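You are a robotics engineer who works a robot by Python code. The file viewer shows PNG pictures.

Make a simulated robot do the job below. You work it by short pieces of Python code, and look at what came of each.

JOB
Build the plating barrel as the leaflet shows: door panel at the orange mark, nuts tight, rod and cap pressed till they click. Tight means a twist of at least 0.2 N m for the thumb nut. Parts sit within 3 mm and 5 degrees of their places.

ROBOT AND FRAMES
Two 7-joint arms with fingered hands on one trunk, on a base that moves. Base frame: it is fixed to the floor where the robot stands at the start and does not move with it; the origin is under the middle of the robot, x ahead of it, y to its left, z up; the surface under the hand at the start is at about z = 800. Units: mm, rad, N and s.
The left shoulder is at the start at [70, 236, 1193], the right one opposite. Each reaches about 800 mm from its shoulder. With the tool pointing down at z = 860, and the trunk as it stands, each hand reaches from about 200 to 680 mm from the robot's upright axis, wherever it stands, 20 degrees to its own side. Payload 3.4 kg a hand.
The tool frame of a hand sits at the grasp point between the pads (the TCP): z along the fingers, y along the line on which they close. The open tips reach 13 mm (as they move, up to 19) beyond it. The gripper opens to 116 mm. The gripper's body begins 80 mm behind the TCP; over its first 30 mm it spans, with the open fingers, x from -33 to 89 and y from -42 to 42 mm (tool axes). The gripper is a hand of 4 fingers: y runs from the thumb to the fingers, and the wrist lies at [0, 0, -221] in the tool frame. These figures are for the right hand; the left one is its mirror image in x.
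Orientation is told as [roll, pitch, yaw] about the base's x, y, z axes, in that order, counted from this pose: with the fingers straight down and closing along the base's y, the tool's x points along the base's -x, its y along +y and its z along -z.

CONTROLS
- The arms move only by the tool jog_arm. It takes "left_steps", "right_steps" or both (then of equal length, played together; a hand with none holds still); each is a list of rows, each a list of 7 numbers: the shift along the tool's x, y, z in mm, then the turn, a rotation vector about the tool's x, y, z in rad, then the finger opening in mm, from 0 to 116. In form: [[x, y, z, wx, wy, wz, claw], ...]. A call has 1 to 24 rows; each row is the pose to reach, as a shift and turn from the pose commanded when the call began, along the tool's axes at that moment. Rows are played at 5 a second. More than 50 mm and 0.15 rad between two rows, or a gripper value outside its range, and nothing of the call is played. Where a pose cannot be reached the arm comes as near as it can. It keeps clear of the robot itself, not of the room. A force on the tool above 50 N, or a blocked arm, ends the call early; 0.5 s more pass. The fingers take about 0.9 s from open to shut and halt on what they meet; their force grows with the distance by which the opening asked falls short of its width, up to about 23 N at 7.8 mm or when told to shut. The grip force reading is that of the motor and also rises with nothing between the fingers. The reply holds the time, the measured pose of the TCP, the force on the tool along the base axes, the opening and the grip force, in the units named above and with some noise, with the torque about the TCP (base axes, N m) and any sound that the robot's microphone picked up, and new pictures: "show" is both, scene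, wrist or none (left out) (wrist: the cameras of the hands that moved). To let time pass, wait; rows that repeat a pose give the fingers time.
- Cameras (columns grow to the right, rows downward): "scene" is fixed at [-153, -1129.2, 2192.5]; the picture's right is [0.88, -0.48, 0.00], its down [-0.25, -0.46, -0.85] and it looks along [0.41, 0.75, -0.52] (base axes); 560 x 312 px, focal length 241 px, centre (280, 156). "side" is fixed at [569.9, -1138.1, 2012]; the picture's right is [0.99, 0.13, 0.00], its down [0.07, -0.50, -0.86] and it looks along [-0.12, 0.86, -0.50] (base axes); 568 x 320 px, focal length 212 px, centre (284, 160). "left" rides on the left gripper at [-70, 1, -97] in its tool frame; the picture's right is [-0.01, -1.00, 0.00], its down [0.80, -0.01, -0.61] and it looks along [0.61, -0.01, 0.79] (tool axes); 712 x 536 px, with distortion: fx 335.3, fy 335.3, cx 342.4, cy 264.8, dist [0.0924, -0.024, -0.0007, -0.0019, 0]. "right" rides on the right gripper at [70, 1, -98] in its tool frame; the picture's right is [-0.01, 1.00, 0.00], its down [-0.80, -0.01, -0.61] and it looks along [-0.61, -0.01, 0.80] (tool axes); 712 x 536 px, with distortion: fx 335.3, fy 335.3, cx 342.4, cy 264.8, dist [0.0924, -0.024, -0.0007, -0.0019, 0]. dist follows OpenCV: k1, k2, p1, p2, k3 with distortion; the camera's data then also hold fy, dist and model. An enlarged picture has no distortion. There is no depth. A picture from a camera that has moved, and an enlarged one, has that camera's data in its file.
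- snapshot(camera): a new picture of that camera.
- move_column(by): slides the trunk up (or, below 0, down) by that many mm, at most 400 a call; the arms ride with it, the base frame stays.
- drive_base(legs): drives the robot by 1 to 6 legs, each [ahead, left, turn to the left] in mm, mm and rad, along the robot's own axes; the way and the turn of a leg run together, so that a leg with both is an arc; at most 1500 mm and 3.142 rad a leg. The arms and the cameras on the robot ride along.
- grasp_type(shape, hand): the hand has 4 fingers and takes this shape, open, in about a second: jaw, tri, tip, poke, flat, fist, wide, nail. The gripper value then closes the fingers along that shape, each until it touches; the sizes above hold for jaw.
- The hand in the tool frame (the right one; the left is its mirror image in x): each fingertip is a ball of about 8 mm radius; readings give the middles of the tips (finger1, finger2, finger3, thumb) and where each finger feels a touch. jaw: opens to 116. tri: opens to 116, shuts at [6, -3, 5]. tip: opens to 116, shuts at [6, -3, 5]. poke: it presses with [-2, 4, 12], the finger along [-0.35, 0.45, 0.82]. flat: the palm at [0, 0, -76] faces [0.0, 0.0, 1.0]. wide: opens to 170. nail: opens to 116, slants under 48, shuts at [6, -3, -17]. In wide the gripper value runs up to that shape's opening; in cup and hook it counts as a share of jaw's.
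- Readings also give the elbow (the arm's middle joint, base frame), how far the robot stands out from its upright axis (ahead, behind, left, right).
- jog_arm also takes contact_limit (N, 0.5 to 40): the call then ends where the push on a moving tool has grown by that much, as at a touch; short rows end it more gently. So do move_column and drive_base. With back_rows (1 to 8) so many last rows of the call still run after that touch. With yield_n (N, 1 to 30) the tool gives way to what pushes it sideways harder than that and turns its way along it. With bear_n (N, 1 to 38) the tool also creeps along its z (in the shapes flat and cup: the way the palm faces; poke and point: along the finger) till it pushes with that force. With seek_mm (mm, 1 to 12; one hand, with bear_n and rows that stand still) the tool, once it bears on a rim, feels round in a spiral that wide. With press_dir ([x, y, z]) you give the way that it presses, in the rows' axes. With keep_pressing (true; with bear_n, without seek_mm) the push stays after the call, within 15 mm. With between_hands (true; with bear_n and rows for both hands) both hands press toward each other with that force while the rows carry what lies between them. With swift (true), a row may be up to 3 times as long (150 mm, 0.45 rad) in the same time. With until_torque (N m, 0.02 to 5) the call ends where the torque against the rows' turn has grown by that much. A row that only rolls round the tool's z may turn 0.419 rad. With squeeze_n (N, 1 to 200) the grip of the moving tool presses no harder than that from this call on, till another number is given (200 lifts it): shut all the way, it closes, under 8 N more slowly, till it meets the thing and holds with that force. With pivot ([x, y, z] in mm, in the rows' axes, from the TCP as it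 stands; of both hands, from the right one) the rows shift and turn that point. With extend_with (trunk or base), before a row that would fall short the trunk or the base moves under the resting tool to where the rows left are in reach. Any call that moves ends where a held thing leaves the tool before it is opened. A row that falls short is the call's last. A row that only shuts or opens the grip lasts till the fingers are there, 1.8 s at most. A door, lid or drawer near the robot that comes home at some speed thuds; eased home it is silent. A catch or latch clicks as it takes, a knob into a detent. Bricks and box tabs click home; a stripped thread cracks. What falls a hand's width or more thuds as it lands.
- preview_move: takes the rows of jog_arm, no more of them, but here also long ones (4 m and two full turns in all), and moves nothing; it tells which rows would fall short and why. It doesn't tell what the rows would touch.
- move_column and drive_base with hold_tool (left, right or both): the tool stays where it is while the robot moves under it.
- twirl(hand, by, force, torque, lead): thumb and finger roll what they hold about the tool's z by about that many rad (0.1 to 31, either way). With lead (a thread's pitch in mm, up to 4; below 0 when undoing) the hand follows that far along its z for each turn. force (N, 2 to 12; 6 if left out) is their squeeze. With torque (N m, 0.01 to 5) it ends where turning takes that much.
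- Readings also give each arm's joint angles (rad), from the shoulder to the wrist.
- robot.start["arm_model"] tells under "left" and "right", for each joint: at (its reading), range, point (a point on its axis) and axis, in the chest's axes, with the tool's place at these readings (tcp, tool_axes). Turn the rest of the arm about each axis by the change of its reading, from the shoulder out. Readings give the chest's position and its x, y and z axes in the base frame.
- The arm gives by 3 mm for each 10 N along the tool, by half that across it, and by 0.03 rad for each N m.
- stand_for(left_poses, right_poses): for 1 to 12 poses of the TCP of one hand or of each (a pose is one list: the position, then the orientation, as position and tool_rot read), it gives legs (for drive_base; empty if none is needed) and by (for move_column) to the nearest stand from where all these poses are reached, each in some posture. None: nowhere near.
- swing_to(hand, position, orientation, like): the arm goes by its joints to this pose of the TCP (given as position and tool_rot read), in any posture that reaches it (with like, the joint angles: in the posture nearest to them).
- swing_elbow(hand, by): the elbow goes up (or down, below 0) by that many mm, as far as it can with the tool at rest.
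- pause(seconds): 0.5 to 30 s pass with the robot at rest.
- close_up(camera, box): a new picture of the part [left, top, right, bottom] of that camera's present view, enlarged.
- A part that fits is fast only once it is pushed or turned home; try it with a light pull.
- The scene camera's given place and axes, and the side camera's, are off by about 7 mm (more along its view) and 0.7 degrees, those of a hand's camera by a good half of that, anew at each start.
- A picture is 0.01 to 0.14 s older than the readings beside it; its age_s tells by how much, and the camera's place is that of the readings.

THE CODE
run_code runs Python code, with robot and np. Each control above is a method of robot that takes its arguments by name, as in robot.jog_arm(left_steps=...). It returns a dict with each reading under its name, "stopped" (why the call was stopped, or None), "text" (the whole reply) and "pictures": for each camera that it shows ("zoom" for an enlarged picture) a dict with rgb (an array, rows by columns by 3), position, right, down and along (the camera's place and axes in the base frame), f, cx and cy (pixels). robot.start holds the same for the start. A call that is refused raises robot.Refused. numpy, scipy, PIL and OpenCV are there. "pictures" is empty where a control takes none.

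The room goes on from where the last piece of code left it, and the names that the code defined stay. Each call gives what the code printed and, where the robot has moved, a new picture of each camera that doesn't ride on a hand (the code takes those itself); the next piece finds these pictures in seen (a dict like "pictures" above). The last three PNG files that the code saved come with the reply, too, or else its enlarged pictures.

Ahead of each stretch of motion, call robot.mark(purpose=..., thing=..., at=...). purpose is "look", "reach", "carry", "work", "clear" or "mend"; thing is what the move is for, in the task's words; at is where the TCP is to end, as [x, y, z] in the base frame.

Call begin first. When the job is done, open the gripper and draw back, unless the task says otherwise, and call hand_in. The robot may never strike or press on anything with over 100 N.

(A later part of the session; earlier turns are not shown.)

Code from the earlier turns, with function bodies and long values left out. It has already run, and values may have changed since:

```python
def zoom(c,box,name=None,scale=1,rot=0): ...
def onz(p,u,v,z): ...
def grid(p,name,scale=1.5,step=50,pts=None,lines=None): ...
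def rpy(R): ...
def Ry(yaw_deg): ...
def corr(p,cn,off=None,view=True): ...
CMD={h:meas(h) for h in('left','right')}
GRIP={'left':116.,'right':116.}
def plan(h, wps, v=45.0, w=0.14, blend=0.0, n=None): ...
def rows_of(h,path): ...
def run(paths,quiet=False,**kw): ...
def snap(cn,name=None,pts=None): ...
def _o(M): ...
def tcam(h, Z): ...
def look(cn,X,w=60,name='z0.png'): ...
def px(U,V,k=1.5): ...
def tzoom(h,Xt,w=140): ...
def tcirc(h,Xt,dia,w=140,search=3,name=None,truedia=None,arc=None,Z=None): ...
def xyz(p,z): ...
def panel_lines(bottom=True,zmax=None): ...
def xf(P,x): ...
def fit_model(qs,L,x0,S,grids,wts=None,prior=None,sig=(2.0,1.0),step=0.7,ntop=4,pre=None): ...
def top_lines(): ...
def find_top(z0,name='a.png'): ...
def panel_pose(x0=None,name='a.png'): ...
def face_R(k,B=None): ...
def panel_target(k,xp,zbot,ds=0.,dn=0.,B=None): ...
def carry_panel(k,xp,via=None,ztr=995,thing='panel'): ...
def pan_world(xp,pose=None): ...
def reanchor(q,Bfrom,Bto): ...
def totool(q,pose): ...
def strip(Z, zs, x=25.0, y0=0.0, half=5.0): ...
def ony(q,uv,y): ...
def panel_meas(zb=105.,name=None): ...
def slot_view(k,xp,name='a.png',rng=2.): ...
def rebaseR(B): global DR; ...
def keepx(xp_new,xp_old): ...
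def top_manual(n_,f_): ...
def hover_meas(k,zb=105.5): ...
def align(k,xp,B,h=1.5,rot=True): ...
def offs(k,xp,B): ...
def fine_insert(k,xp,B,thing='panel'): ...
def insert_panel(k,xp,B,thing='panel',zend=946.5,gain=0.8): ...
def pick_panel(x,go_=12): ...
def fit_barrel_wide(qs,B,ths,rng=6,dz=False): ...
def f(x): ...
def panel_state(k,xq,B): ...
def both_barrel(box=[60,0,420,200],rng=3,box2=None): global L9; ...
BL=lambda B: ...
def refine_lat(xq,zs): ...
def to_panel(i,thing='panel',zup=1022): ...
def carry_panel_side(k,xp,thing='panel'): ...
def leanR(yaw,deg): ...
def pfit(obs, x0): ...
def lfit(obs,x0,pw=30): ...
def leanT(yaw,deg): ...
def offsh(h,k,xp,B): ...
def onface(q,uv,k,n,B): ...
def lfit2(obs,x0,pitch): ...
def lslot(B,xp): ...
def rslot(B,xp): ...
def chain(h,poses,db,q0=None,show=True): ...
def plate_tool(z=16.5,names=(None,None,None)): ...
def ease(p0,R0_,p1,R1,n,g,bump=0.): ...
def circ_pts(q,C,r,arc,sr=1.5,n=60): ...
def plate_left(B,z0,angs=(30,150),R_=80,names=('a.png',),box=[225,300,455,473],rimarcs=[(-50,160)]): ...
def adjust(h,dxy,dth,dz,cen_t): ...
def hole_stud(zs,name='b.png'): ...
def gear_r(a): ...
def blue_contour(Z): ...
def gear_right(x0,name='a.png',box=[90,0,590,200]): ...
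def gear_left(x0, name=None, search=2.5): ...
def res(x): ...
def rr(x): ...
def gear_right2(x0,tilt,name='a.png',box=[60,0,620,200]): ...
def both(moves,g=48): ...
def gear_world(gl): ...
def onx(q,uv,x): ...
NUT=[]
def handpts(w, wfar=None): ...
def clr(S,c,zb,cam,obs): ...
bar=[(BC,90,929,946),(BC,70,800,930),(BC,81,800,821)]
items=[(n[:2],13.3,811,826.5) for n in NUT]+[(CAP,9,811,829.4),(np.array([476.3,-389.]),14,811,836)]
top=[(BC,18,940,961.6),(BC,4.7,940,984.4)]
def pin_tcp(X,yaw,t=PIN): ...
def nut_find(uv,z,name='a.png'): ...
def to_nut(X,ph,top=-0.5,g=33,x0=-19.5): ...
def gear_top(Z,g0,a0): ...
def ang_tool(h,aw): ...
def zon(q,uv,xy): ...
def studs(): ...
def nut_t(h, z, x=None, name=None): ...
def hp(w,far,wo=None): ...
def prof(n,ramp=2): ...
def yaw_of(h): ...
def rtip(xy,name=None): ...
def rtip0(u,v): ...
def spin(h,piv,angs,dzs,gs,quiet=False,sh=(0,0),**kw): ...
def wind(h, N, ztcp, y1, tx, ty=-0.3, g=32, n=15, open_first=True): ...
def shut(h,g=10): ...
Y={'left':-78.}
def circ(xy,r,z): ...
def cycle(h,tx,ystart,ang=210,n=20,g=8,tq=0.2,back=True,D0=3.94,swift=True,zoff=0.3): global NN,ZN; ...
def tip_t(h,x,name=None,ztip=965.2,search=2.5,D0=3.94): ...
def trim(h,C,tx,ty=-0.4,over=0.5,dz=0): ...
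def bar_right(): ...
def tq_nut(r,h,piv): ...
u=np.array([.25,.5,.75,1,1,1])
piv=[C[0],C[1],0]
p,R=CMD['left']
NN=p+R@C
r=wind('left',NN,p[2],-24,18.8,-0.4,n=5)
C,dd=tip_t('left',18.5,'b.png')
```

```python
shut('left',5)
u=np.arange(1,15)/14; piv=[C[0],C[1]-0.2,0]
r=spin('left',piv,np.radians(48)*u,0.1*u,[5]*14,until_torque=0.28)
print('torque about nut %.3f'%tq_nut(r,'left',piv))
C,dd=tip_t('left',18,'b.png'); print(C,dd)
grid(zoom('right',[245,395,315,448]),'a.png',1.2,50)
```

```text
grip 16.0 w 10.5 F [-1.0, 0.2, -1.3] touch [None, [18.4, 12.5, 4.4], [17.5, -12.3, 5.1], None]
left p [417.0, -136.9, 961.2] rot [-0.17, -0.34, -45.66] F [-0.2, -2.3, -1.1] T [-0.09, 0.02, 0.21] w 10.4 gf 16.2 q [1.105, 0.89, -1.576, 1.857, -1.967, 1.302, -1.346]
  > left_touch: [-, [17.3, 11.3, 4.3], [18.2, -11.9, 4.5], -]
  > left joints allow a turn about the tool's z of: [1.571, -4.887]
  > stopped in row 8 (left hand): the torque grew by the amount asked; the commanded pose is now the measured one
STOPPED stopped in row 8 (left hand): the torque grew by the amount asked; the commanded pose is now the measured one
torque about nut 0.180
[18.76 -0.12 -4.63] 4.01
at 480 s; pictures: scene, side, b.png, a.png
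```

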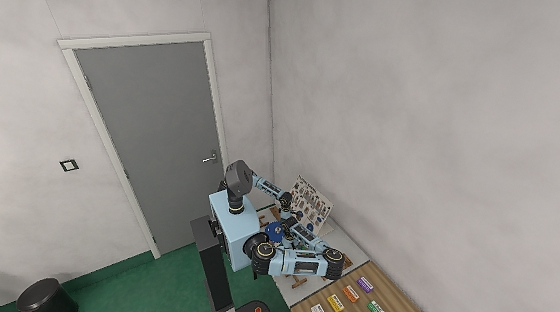

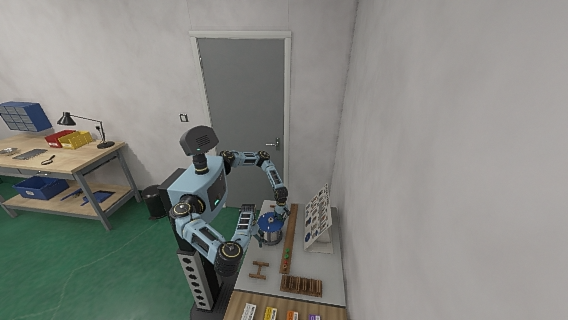

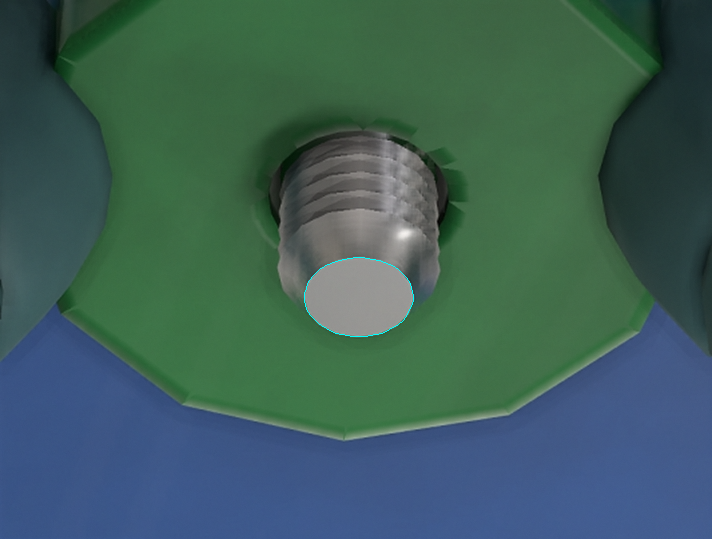

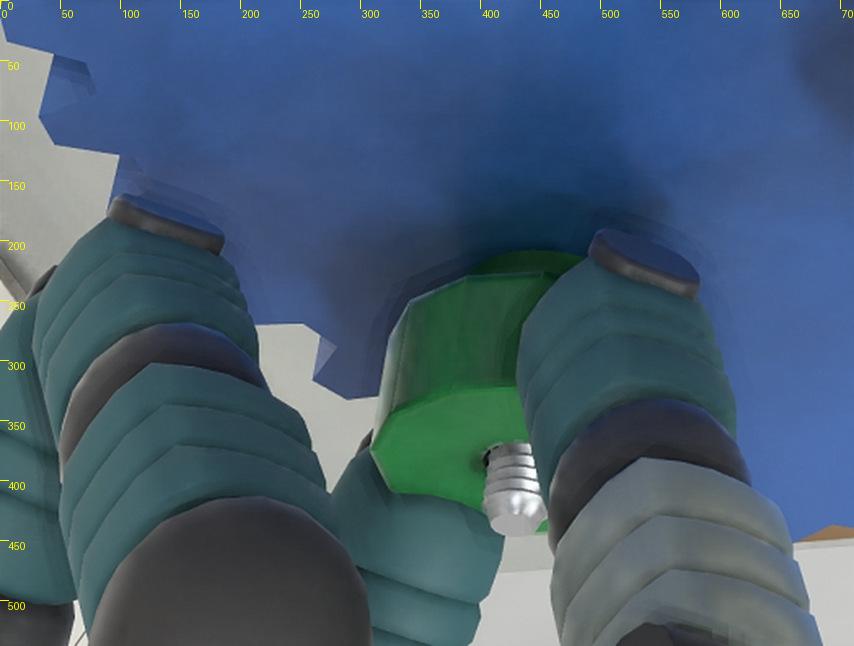

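```python
u=np.array([0,.15,.3,.45,.6,.75,.9,1,1]); piv=[18.3,-0.2,0]
r=spin('left',piv,np.radians(22)*u,0.5*np.minimum(1,u*3),[0]*9,until_torque=0.2)
print('torque about nut %.3f'%tq_nut(r,'left',piv))
C,dd=tip_t('left',18,'b.png'); print(C,dd)
grid(zoom('right',[245,395,315,448]),'a.png',1.2,50)
```

```text
left p [409.7, -141.1, 958.8] rot [-0.17, -0.11, -67.38] F [-0.9, -0.5, 1.6] T [0.07, 0.03, 0.32] w 10.4 gf 23.0 q [1.127, 0.888, -1.611, 1.874, -1.965, 1.293, -1.698]
  > left_touch: [-, [18.1, 11.8, 4.7], [19.6, -11.5, 4.6], -]
  > left joints allow a turn about the tool's z of: [1.222, -5.411]
torque about nut 0.301
[17.92 -0.25 -5.54] 3.95
at 490 s; pictures: scene, side, b.png, a.png
```

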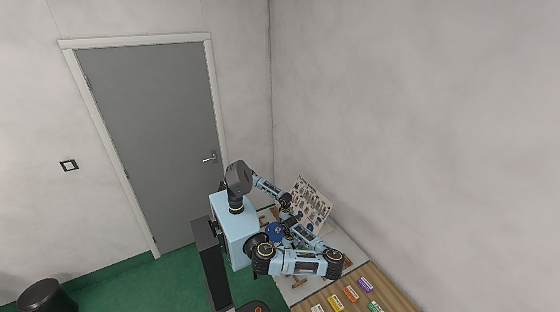

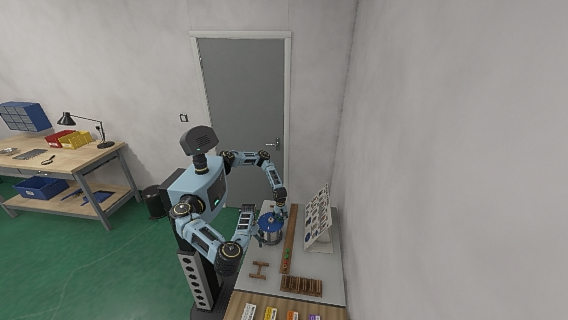

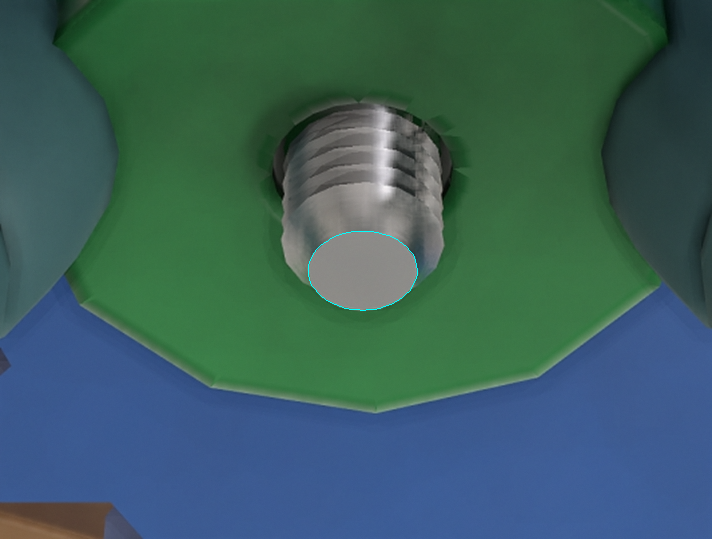

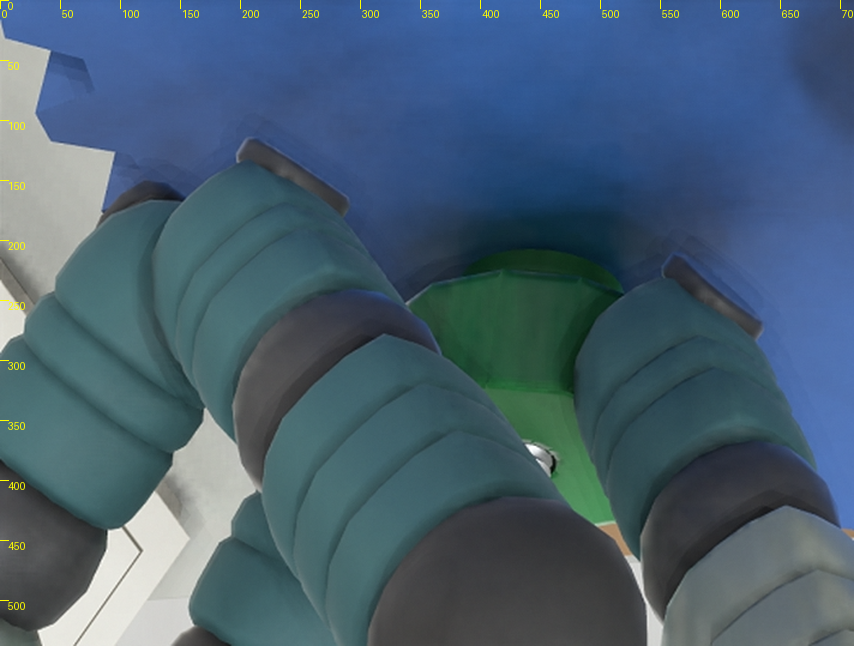

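```python
print(bar); print(items); print(top)
hb=bar_right(); BC=hb-[1.3,3.0]; p,R=CMD['left']; NN=p+R@C; d=NN[:2]-BC; TH=np.degrees(np.arctan2(d[1],d[0]))-30; STUD=studs(); print(BC,TH,STUD,np.linalg.norm(d))
barN=[(BC,92,800,822),(BC,78,800,936),(BC,90.5,930,946),(BC,18,940,961.6),(BC,4.65,940,984.4)]+[(s,13,945,965.2) for s in STUD]
for k in (1,2):
  for yaw in (-120,-105,-90,-75,-60,-45,-30,0,30,45,60):
    oth=[o for o in items if np.linalg.norm(o[0]-NUT[k][:2])>5]
    print(k,yaw,np.round(clr(handpts(33),NUT[k][:2],821.5,yaw,barN).min(),1),np.round(clr(handpts(33),NUT[k][:2],821.5,yaw,oth),1),np.round(clr(handpts(25,0),NUT[k][:2],821.5,yaw,oth).min(),1))
t=np.array([-19,0,0.])
for s,ys in((1,(80,30,-30,-90,-130,-140)),(2,(-25,30,90,150,190,200))):
    chain('left',[pin_tcp(xyz(STUD[s],z),y,t) for y,z in [(ys[0],1000)]+[(y,962) for y in ys]],np.zeros(3))
```

```text
[(array([ 333.7, -159.9]), 90, 929, 946), (array([ 333.7, -159.9]), 70, 800, 930), (array([ 333.7, -159.9]), 81, 800, 821)]
[(array([ 477.49, -223.55]), 13.3, 811, 826.5), (array([ 477.24, -266.89]), 13.3, 811, 826.5), (array([ 476.97, -310.23]), 13.3, 811, 826.5), (array([ 476.5, -351. ]), 9, 811, 829.4), (array([ 476.3, -389. ]), 14, 811, 836)]
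[(array([ 333.7, -159.9]), 18, 940, 961.6), (array([ 333.7, -159.9]), 4.7, 940, 984.4)]
hub [ 347.84 -149.48  961.6 ] 36.17 0.04
[ 346.54 -152.48] -3.9282166799069174 [array([ 403.58, -124.58]), array([ 293.85, -117.04]), array([ 342.19, -215.83])] 64.13884657541061
1 -120 28.4 [-13.   16.5  56.5  83.3] -9.6
1 -105 20.8 [-7.2 22.8 64.5 85.7] -13.0
1 -90 19.5 [ 3.5 28.4 70.4 83.9] -11.9
1 -75 21.3 [-7.7 22.5 64.  85.9] -13.0
1 -60 8.7 [-13.   16.2  55.8  82.5] -9.1
1 -45 2.5 [-11.5   9.2  45.8  69.9] -1.3
1 -30 4.6 [-1.8  2.4 36.1 59.2] 4.0
1 0 21.4 [-5.2 -5.2 26.5 49.1] -1.9
1 30 23.8 [ 2.7 -2.4 19.1 38.6] 4.2
1 45 31.8 [  9.5 -12.   16.7  39.4] -1.7
1 60 33.0 [ 16.5 -13.   19.9  47.2] -9.6
2 -120 52.4 [ 18.7 -13.   18.8  45.6] -9.6
2 -105 49.5 [24.6 -7.2 25.  54.4] -13.0
2 -90 51.7 [33.   3.5 30.3 60.3] -11.9
2 -75 43.1 [24.3 -7.7 24.5 54. ] -13.0
2 -60 34.8 [ 18.5 -13.   18.3  44.9] -9.1
2 -45 33.7 [ 17.3 -11.4  11.3  34.5] -1.2
2 -30 40.1 [20.2 -1.8  3.9 24.5] 4.0
2 0 49.6 [27.5 -5.2 -4.9 14.7] -1.9
2 30 57.4 [36.5  2.7  1.2  7.5] 4.2
2 45 60.0 [45.6  9.6 -8.2  4.5] -0.2
2 60 63.4 [ 55.1  16.5 -11.9   8.6] -8.2
left [ 291. -136. 1000.] yaw 80 err 0.0 0.000 margin 0.11 j4 [ 0.91  1.17 -1.46  2.4  -2.11  1.43  1.09] elbow [ 173.  144. 1281.]
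left [ 291. -136.  962.] yaw 80 err 0.0 0.000 margin 0.20 j4 [ 0.89  1.13 -1.55  2.32 -2.2   1.35  1.09] elbow [ 177.  138. 1271.]
left [ 277. -127.  962.] yaw 30 err 0.0 0.000 margin 0.15 j4 [ 0.95  1.18 -1.64  2.36 -2.22  1.31  0.23] elbow [ 170.  146. 1283.]
left [ 277. -108.  962.] yaw 330 err 0.0 0.000 margin 0.15 j4 [ 0.99  1.25 -1.68  2.37 -2.2   1.26 -0.86] elbow [ 157.  155. 1296.]
left [294. -98. 962.] yaw 270 err 0.0 0.000 margin 0.20 j4 [ 1.03  1.26 -1.7   2.32 -2.15  1.24 -1.97] elbow [ 159.  155. 1300.]
left [ 306. -102.  962.] yaw 230 err 0.0 0.000 margin 0.23 j4 [ 1.13  1.21 -1.77  2.28 -2.12  1.23 -2.66] elbow [ 173.  150. 1303.]
left [ 308. -105.  962.] yaw 220 err 0.0 0.000 margin 0.18 j7 [ 1.2   1.19 -1.84  2.27 -2.1   1.21 -2.82] elbow [ 180.  148. 1308.]
left [ 325. -208. 1000.] yaw 335 err 0.0 0.000 margin 0.30 j4 [ 1.16  0.83 -1.65  2.21 -2.02  1.44 -0.58] elbow [ 252.   87. 1277.]
left [ 325. -208.  962.] yaw 335 err 0.0 0.000 margin 0.38 j4 [ 1.13  0.8  -1.73  2.14 -2.1   1.35 -0.59] elbow [ 253.   81. 1267.]
left [ 326. -225.  962.] yaw 30 err 0.0 0.000 margin 0.40 j4 [ 1.09  0.74 -1.68  2.11 -2.11  1.39  0.39] elbow [ 259.   68. 1255.]
left [ 342. -235.  962.] yaw 90 err 0.0 0.000 margin 0.47 j4 [ 1.07  0.69 -1.64  2.04 -2.09  1.41  1.4 ] elbow [ 265.   57. 1250.]
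left [ 359. -225.  962.] yaw 150 err 0.0 0.000 margin 0.52 j4 [ 1.01  0.71 -1.55  2.   -2.1   1.44  2.37] elbow [ 257.   61. 1242.]
left [ 361. -213.  962.] yaw 190 err 0.0 0.000 margin 0.07 j7 [ 0.74  0.72 -1.25  2.01 -2.23  1.58  2.93] elbow [ 223.   63. 1202.]
left [ 360. -209.  962.] yaw 200 err 0.0 0.000 margin 0.03 j7 [ 0.48  0.63 -0.97  2.02 -2.39  1.73  2.97] elbow [ 188.   46. 1160.]
at 492 s; pictures: a.png
```

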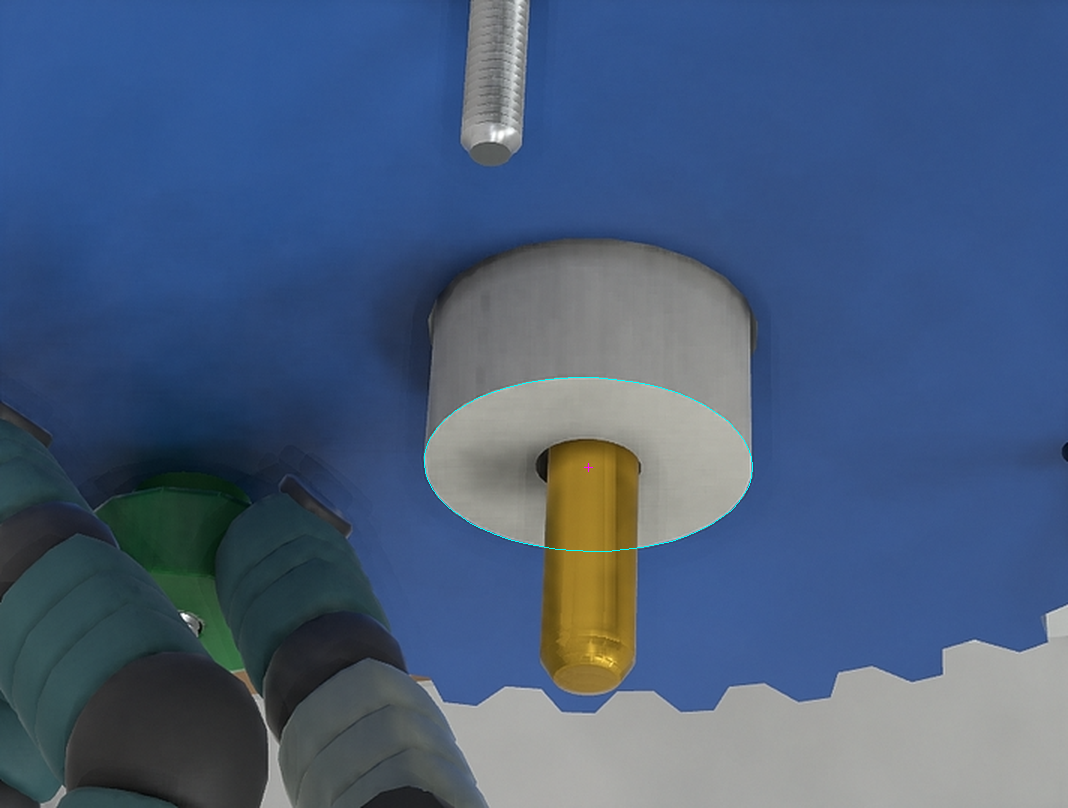

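```python
Z=look('side',[477,-245,818],20,'a.png')
q=corr(Z,'side'); grid(q,'a.png',2,0,lines=[circ([477.5,-223.5],3,811),circ([477.5,-223.5],3,817),circ([477.2,-266.9],13,826.5)])
```

```text
at 494 s; pictures: a.png
```

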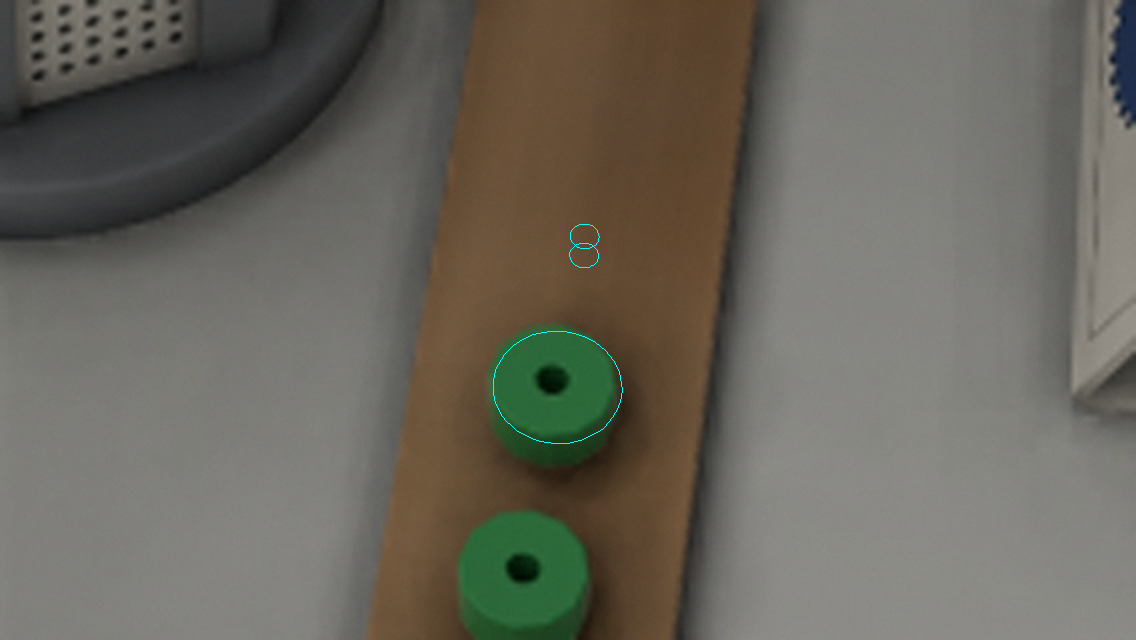

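```python
def path_clr(path,obs,w=33):
    m=[]
    for p,R,g in path:
        c=p+R@np.array([-19,0,4.5]); m.append(clr(handpts(w),c[:2],c[2],np.degrees(rpy(R)[2]),obs).min())
    return np.round(m,0)
p,R=CMD['left']; t=np.array([-19.3,-0.4,0])
ph_,Rh=pin_tcp(NUT[1]+[3,-2,35],-85,t)
wps=[(p+[0,0,32],R,33,16),([478,-205,992],Ry(-76),33,40),([493,-258,950],Ry(-85),33,40),(ph_+[6,-3,30],Rh,33,35),(ph_,Rh,33,20)]
GRIP['left']=33; path=[(p,R,33)]+plan('left',wps,blend=0.8); GRIP['left']=0
print(len(path),path_clr(path,barN[:5]+barN[6:]+items[1:]))
print(robot.preview_move(left_steps=rows_of('left',path))['text'].split('\n')[0])
```

```text
11 [ 2. 13. 23. 34. 33. 32. 38. 29. 20. 20. 23.]
every row is in reach
at 497 s; pictures: scene, side
```

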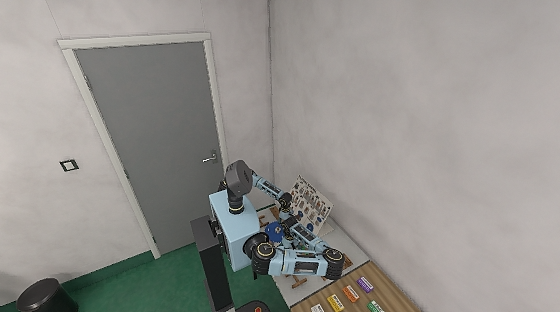

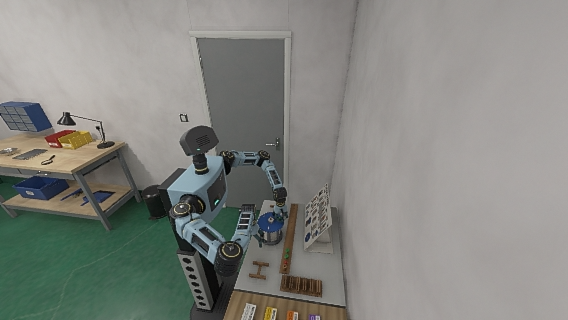

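```python
m=path_clr(path,[barN[5]]); print(m); assert m.min()>=2
robot.mark(purpose='reach',thing='thumb nut 2',at=pin_tcp(NUT[1],-85,t)[0].round().tolist())
r=run({'left':path})
p,R=CMD['left']; X,ph,fl=nut_find(R.T@(NUT[1]-p),(R.T@(NUT[1]-p))[2],'a.png'); print(p+R@X)
L=snap('left'); grid(L,'b.png',1.2,50)
```

```text
[ 3.  4. 12. 19. 43. 70. 88. 95. 93. 86. 79.]
left p [477.6, -249.4, 862.5] rot [-0.29, 0.23, -85.2] F [-0.6, 0.5, 0.3] T [-0.01, 0.01, -0.03] w 33.2 gf 0.0 q [1.037, 0.293, -1.667, 1.133, -1.96, 1.147, -2.107]
  > left joints allow a turn about the tool's z of: [0.873, -5.411]
nut [-15.54  -2.7   35.  ] hole 6.72 flats 25.01 flat normal at -10.0
[ 477.63 -265.35  826.5 ]
at 501 s; pictures: scene, side, a.png, b.png
```

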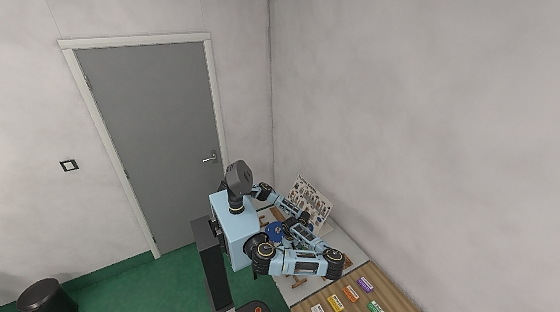

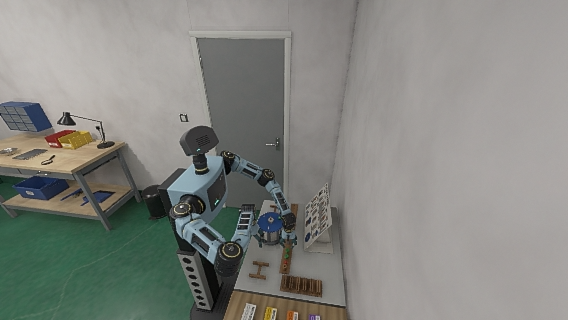

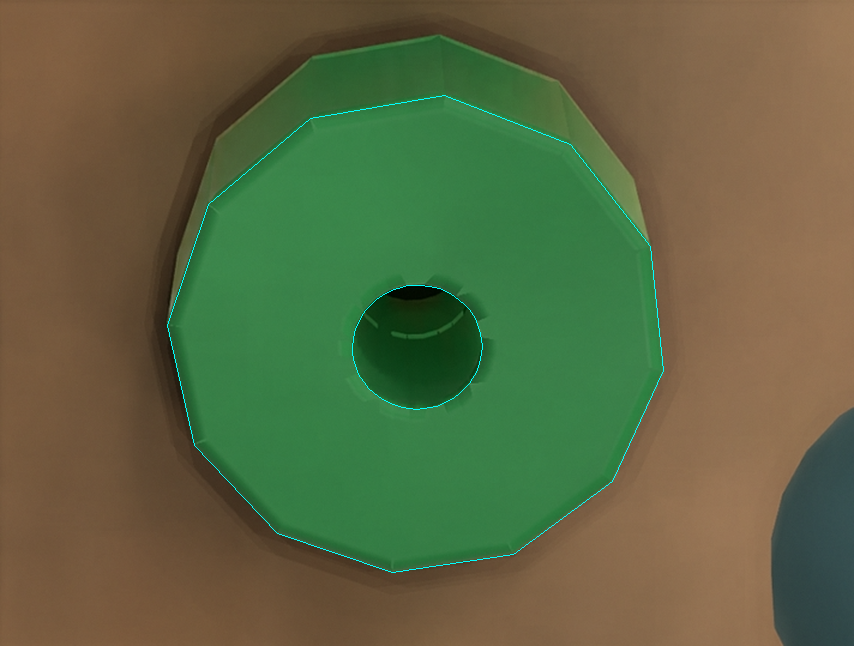

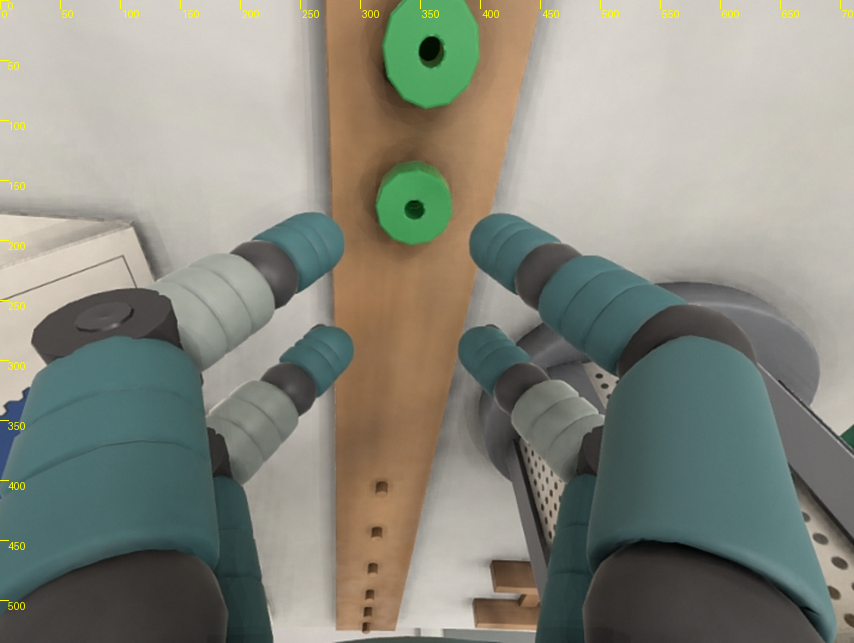

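```python
r=to_nut(X,ph,top=-0.3,x0=-19.0)
X,ph,fl=nut_find(np.array([-19,0,-0.3]),-0.3,'a.png'); print(r['left_fingertips'])
```

```text
Traceback (most recent call last):
  File "code215", line 1, in <module>
    r=to_nut(X,ph,top=-0.3,x0=-19.0)
  File "code175", line 3, in to_nut
    return run({'left':[(t+d*[a,a,b],Rt,g) for a,b in ((.6,.66),(.2,.36),(0,.14),(0,.03),(0,0))]})
  File "code21", line 34, in run
    r=robot.jog_arm(**{h+'_steps':rows_of(h,paths[h][i:i+24]) for h in hs},**kw); upd(r,False)
Refused: row 1 steps farther than a row can; nothing moved
at 501 s; pictures: scene, side
```

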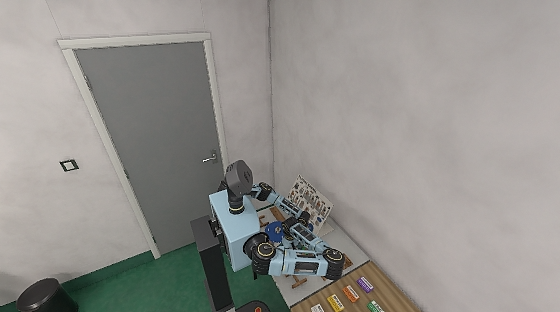

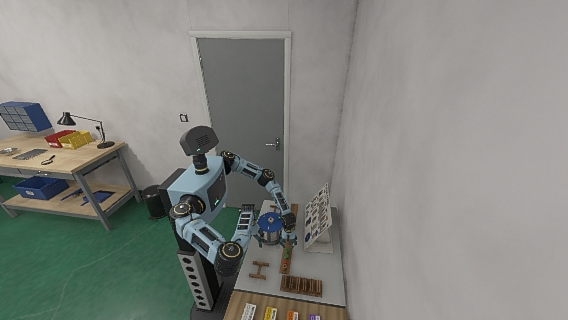

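```python
def to_nut(X,ph,top=-0.5,g=33,x0=-19.5):
    p,R=CMD['left']; W=p+R@X; y0=np.degrees(rpy(R)[2]); yaw=y0-np.degrees(ph); t,Rt=pin_tcp(W,yaw,np.array([x0,-0.3,top])); d=p-t
    return run({'left':[(t+d*[a,a,b],Ry(yaw+(y0-yaw)*a),g) for a,b in ((.55,.66),(.15,.36),(0,.14),(0,.03),(0,0))]})
r=to_nut(X,ph,top=-0.3,x0=-19.0)
X,ph,fl=nut_find(np.array([-19,0,-0.3]),-0.3,'a.png'); print(r['left_fingertips'])
```

```text
left p [474.3, -246.6, 824.3] rot [0.11, 0.23, -75.29] F [0.3, 0.1, -0.3] T [0.01, -0.02, 0.01] w 33.2 gf 0.0 q [0.965, 0.246, -1.67, 1.014, -1.991, 1.073, -1.974]
  > left joints allow a turn about the tool's z of: [1.047, -5.236]
nut [-19.08  -1.22  -0.3 ] hole 6.82 flats 25.46 flat normal at 0.5
[[-19.5, 24.4, 5.2], [19.7, 25.2, 4.1], [19.3, -24.1, 4.3], [-19.3, -24.0, 4.7]]
at 502 s; pictures: scene, side, a.png
```

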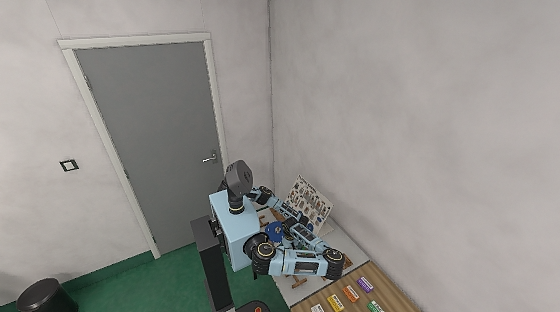

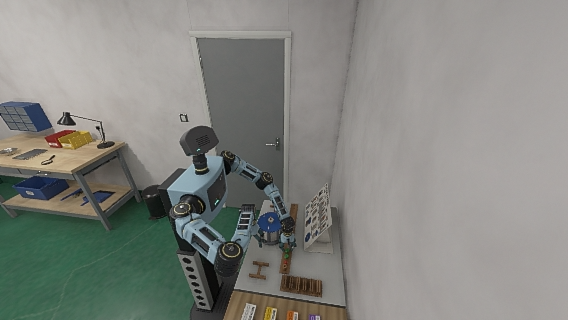

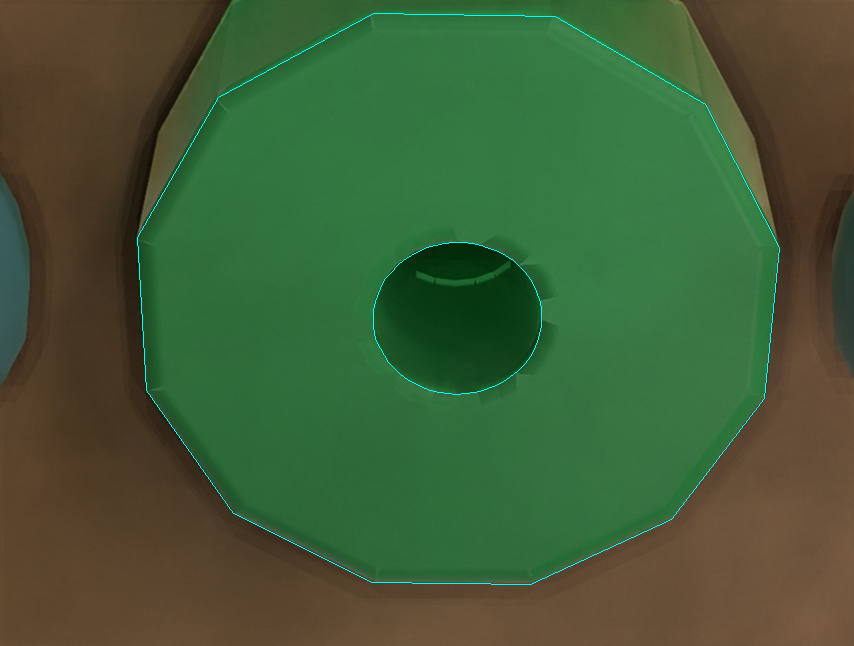

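```python
p,R=CMD['left']; p2=p+[0,0,0.7]
r=run({'left':[(p2,R,28),(p2,R,0),(p2,R,0),(p2,R,0)]},squeeze_n=9); print(r['left_fingertips'])
print(nut_t('left',-1.5,name='a.png'))
```

```text
left p [471.9, -248.0, 824.9] rot [0.23, 0.11, -75.29] F [-0.7, 0.9, -1.0] T [0.0, 0.0, 0.01] w 13.8 gf 9.3 q [0.967, 0.248, -1.67, 1.019, -1.993, 1.073, -1.972]
  > left_mean force: [-0.06, 0.27, 0.4]
  > left_touch: [[-19.2, 12.2, 4.4], -, -, [-17.5, -11.4, 3.9]]
  > right_mean force: [0.2, -0.09, 0.01]
  > left joints allow a turn about the tool's z of: [1.047, -5.236]
[[-19.5, 17.2, 3.8], [18.0, 7.1, 3.4], [18.7, -4.7, 4.7], [-18.5, -19.0, 4.1]]
Traceback (most recent call last):
  File "code217", line 3, in <module>
    print(nut_t('left',-1.5,name='a.png'))
          ~~~~~^^^^^^^^^^^^^^^^^^^^^^^^^^
  File "code190", line 10, in nut_t
    c=max(cv2.findContours(best.astype(np.uint8),cv2.RETR_EXTERNAL,cv2.CHAIN_APPROX_NONE)[0],key=len)[:,0].astype(float)
                           ^^^^^^^^^^^
AttributeError: 'NoneType' object has no attribute 'astype'
at 504 s; pictures: scene, side, 1206_zoom.png
```

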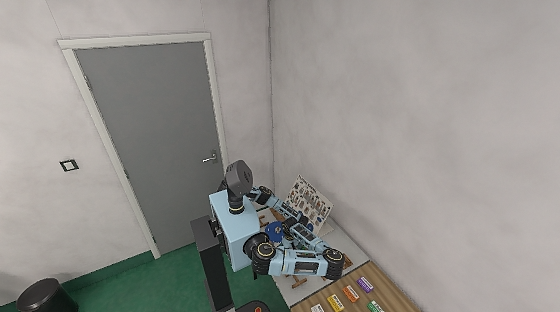

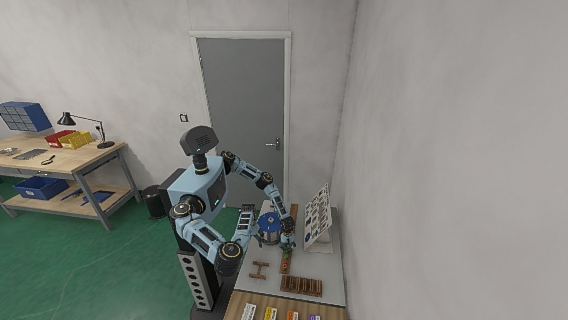

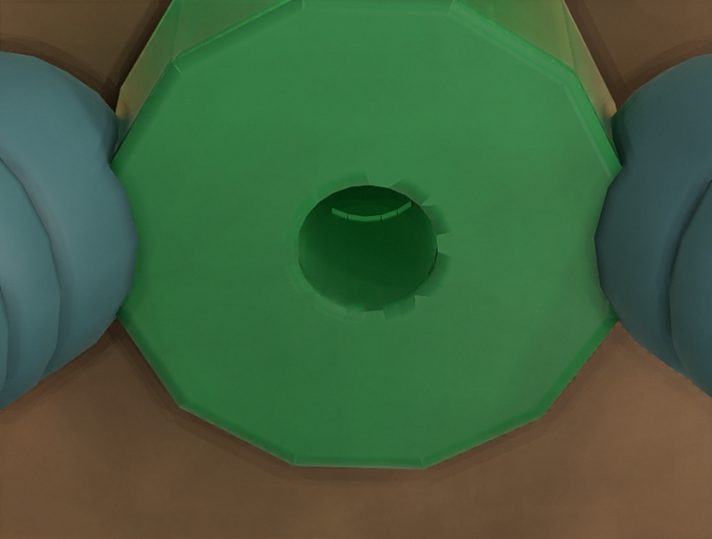

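```python
NT=np.array([-19.3,-0.6,-1.3]); p,R=CMD['left']; W=p+R@NT
def bez(K,n,w=None):
    from scipy.interpolate import PchipInterpolator as PC
    K=np.array(K,float); f=PC(K[:,0],K[:,1:]); return f(np.arange(1,n+1))
S2=STUD[1]
K=[[0,*W,-75],[2,W[0],W[1],W[2]+14,-76],[4,W[0]+5,W[1]-3,880,-80],[6,W[0]+4,W[1],950,-76],[8,455,-250,1000,-60],[12,390,-205,1012,-27],[17,330,-150,1011,14],[21,S2[0]+5,S2[1]-5,1005,47],[24,*S2,1001,71]]
path=[(*pin_tcp(k[:3],k[3],NT),0) for k in bez(K,24)]
print(path_clr(path,barN+items[2:],25)); print(np.abs(np.diff(bez(K,24)[:,3])).max())
print(robot.preview_move(left_steps=rows_of('left',path))['text'].split('\n')[0])
print([round(clr(np.array([[0,0,-2,13.]]),k[:2],k[2]-4,0,barN).min()) for k in bez(K,24)])
```

```text
[21. 21. 24. 20. 16. 31. 34. 42. 45. 38. 33. 22. 14. 17. 13. 16. 18. 17. 20. 24. 26. 25. 24. 23.]
9.227303754266217
every row is in reach
[68, 69, 76, 88, 77, 73, 66, 60, 52, 46, 46, 41, 36, 23, 12, 8, 11, 18, 26, 22, 21, 19, 18, 17]
at 504 s; pictures: scene, side
```

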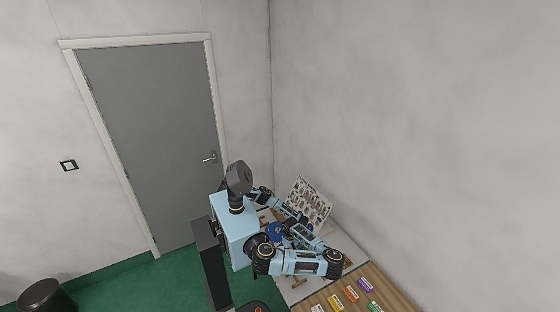

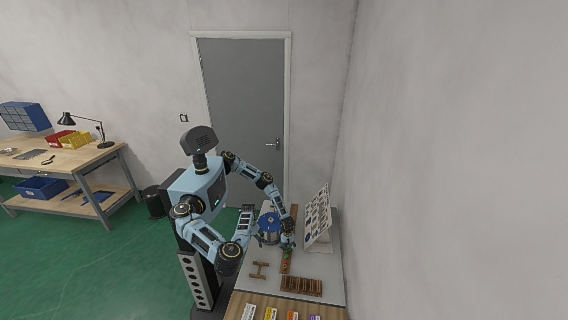

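```python
K=[[0,*W,0],[2,W[0],W[1],W[2]+14,0],[4,W[0]+5,W[1]-3,880,0],[6,W[0]+4,W[1],950,0],[8,455,-250,1000,0],[12,392,-203,1016,0],[17,330,-146,1015,0],[21,S2[0]+5,S2[1]-4,1006,0],[24,*S2,1001,0]]
B=bez(K,24); B[:,3]=np.interp(np.arange(1,25),[0,5,6,23,24],[-75,-75,-71,68,72])
path=[(*pin_tcp(k[:3],k[3],NT),0) for k in B]
m=path_clr(path,barN+items[2:],25); print(m); assert m.min()>8
robot.mark(purpose='carry',thing='thumb nut 2',at=pin_tcp(xyz(S2,964),72,NT)[0].round().tolist())
r=run({'left':path}); Y['left']=72
L=snap('left'); grid(L,'b.png',1.2,50)
Z=tzoom('left',np.array([-19.3,-0.6,18]),150); grid(Z,'a.png',1.5,50)
```

```text
[21. 21. 24. 21. 18. 32. 34. 42. 47. 40. 37. 24. 18. 21. 18. 22. 19. 19. 21. 25. 27. 26. 24. 23.]
left p [287.4, -135.5, 997.8] rot [-0.11, 0.06, 71.45] F [0.1, 0.5, -0.6] T [0.01, -0.05, -0.02] w 15.0 gf 9.5 q [0.831, 1.159, -1.395, 2.405, -2.145, 1.45, 0.935]
  > left_touch: [[-19.1, 12.2, 4.3], -, -, [-17.4, -11.6, 4.4]]
  > left joints allow a turn about the tool's z of: [4.014, -2.094]
at 509 s; pictures: scene, side, b.png, a.png
```

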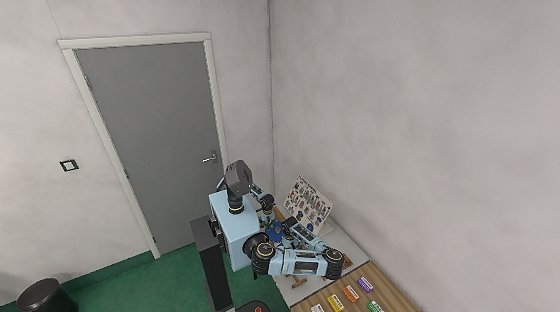

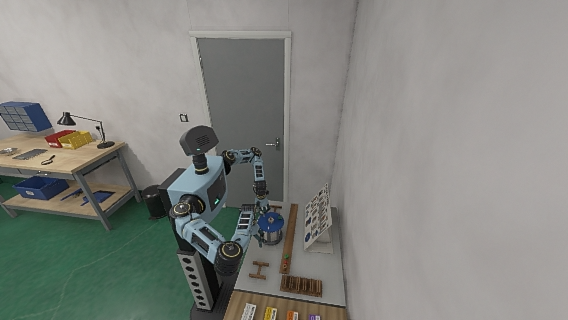

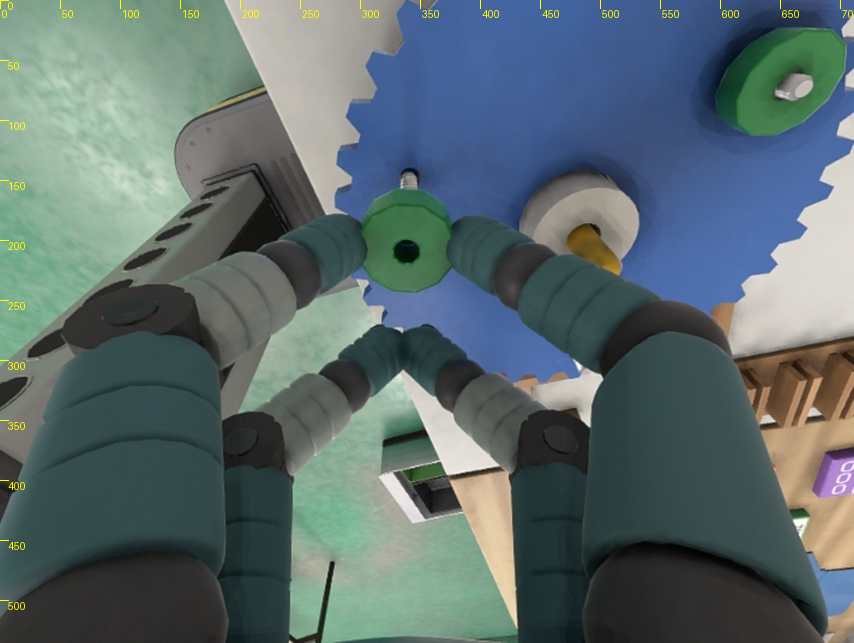

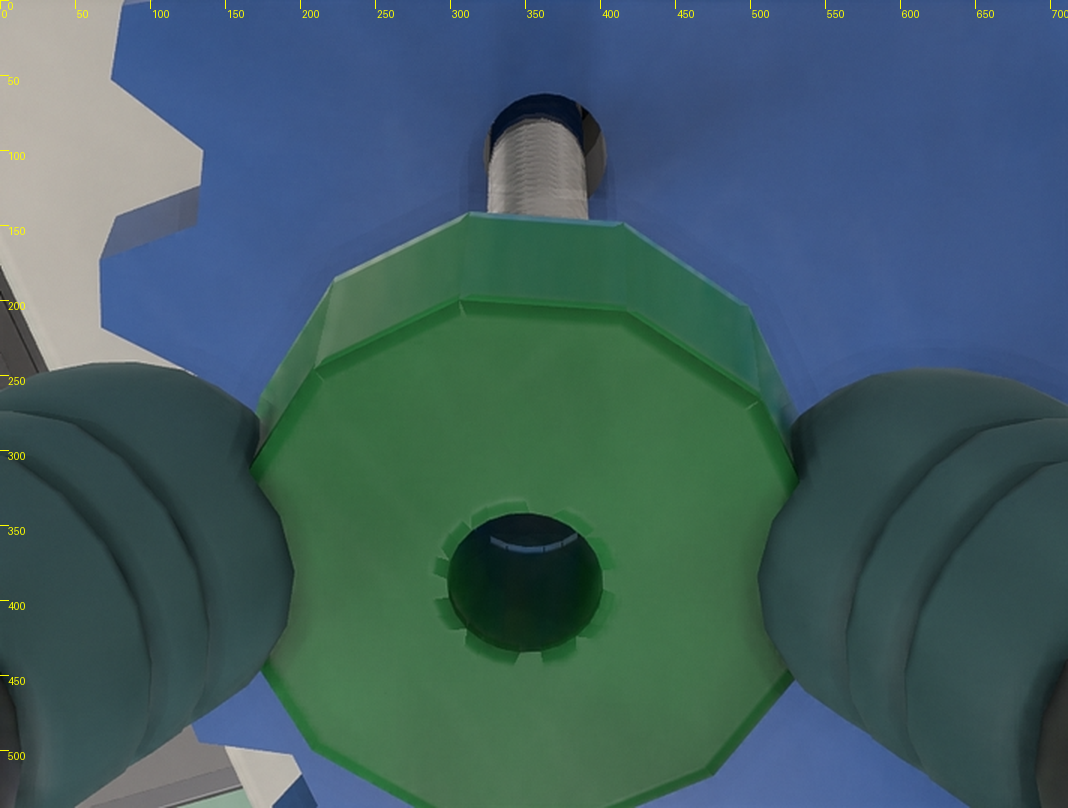

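```python
p,R=CMD['left']; q=tcam('left',L); zt=p[2]
hn=tcirc('left',onz(Z,*px(525,582),-1.3),6.75,search=1,Z=Z); print('nut hole',hn)
h0=onz(q,*px(580,222,1.2),zt-961.6); hub=tcirc('left',h0,36,w=140,search=3,name='b.png',arc=(60,270)); print('hub',hub)
zh=hub[1][2]
s1=tcirc('left',onz(q,*px(797,86,1.2),zh-3.6),3.94,w=70,search=1.5,name='c.png'); print('s1',s1)
for dz in (16,17):
    g0=onz(Z,*px(545,150),zh+dz); gh=tcirc('left',g0,7.6,search=1,Z=Z,arc=(80,290),name='a.png'); print('gear hole',dz,gh)
d=s1[0]-hub[1]; print(np.linalg.norm(d[:2]))
for sg in (1,-1):
    a=sg*2*np.pi/3; print(hub[1][:2]+np.array([[np.cos(a),-np.sin(a)],[np.sin(a),np.cos(a)]])@d[:2]*63.5/np.linalg.norm(d[:2]))
print('edges',onz(Z,*px(488,200),zh+9),onz(Z,*px(587,200),zh+9))
```

```text
nut hole (array([-19.2 ,  -0.11,  -1.3 ]), array([-19.38,  -0.11,  -1.65]), np.float64(6.78), np.float64(0.01))
hub (array([ -9.46, -57.21,  38.1 ]), array([ -7.74, -58.87,  41.95]), np.float64(34.99), np.float64(0.27))
s1 (array([ -47.62, -107.69,   38.35]), array([ -46.56, -113.13,   45.08]), np.float64(3.75), np.float64(0.2))
gear hole 16 (array([-18.67,  -1.6 ,  57.95]), array([-14.76,  -1.75,  69.93]), np.float64(7.05), np.float64(0.05))
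gear hole 17 (array([-18.34,  -1.61,  58.95]), array([-14.89,  -1.73,  69.48]), np.float64(7.11), np.float64(0.05))
63.036340569446224
[ 54.93 -69.07]
[-30.25   0.51]
edges [-17.87   2.06  50.95] [-17.92  -4.01  50.95]
at 509 s; pictures: b.png, c.png, a.png
```

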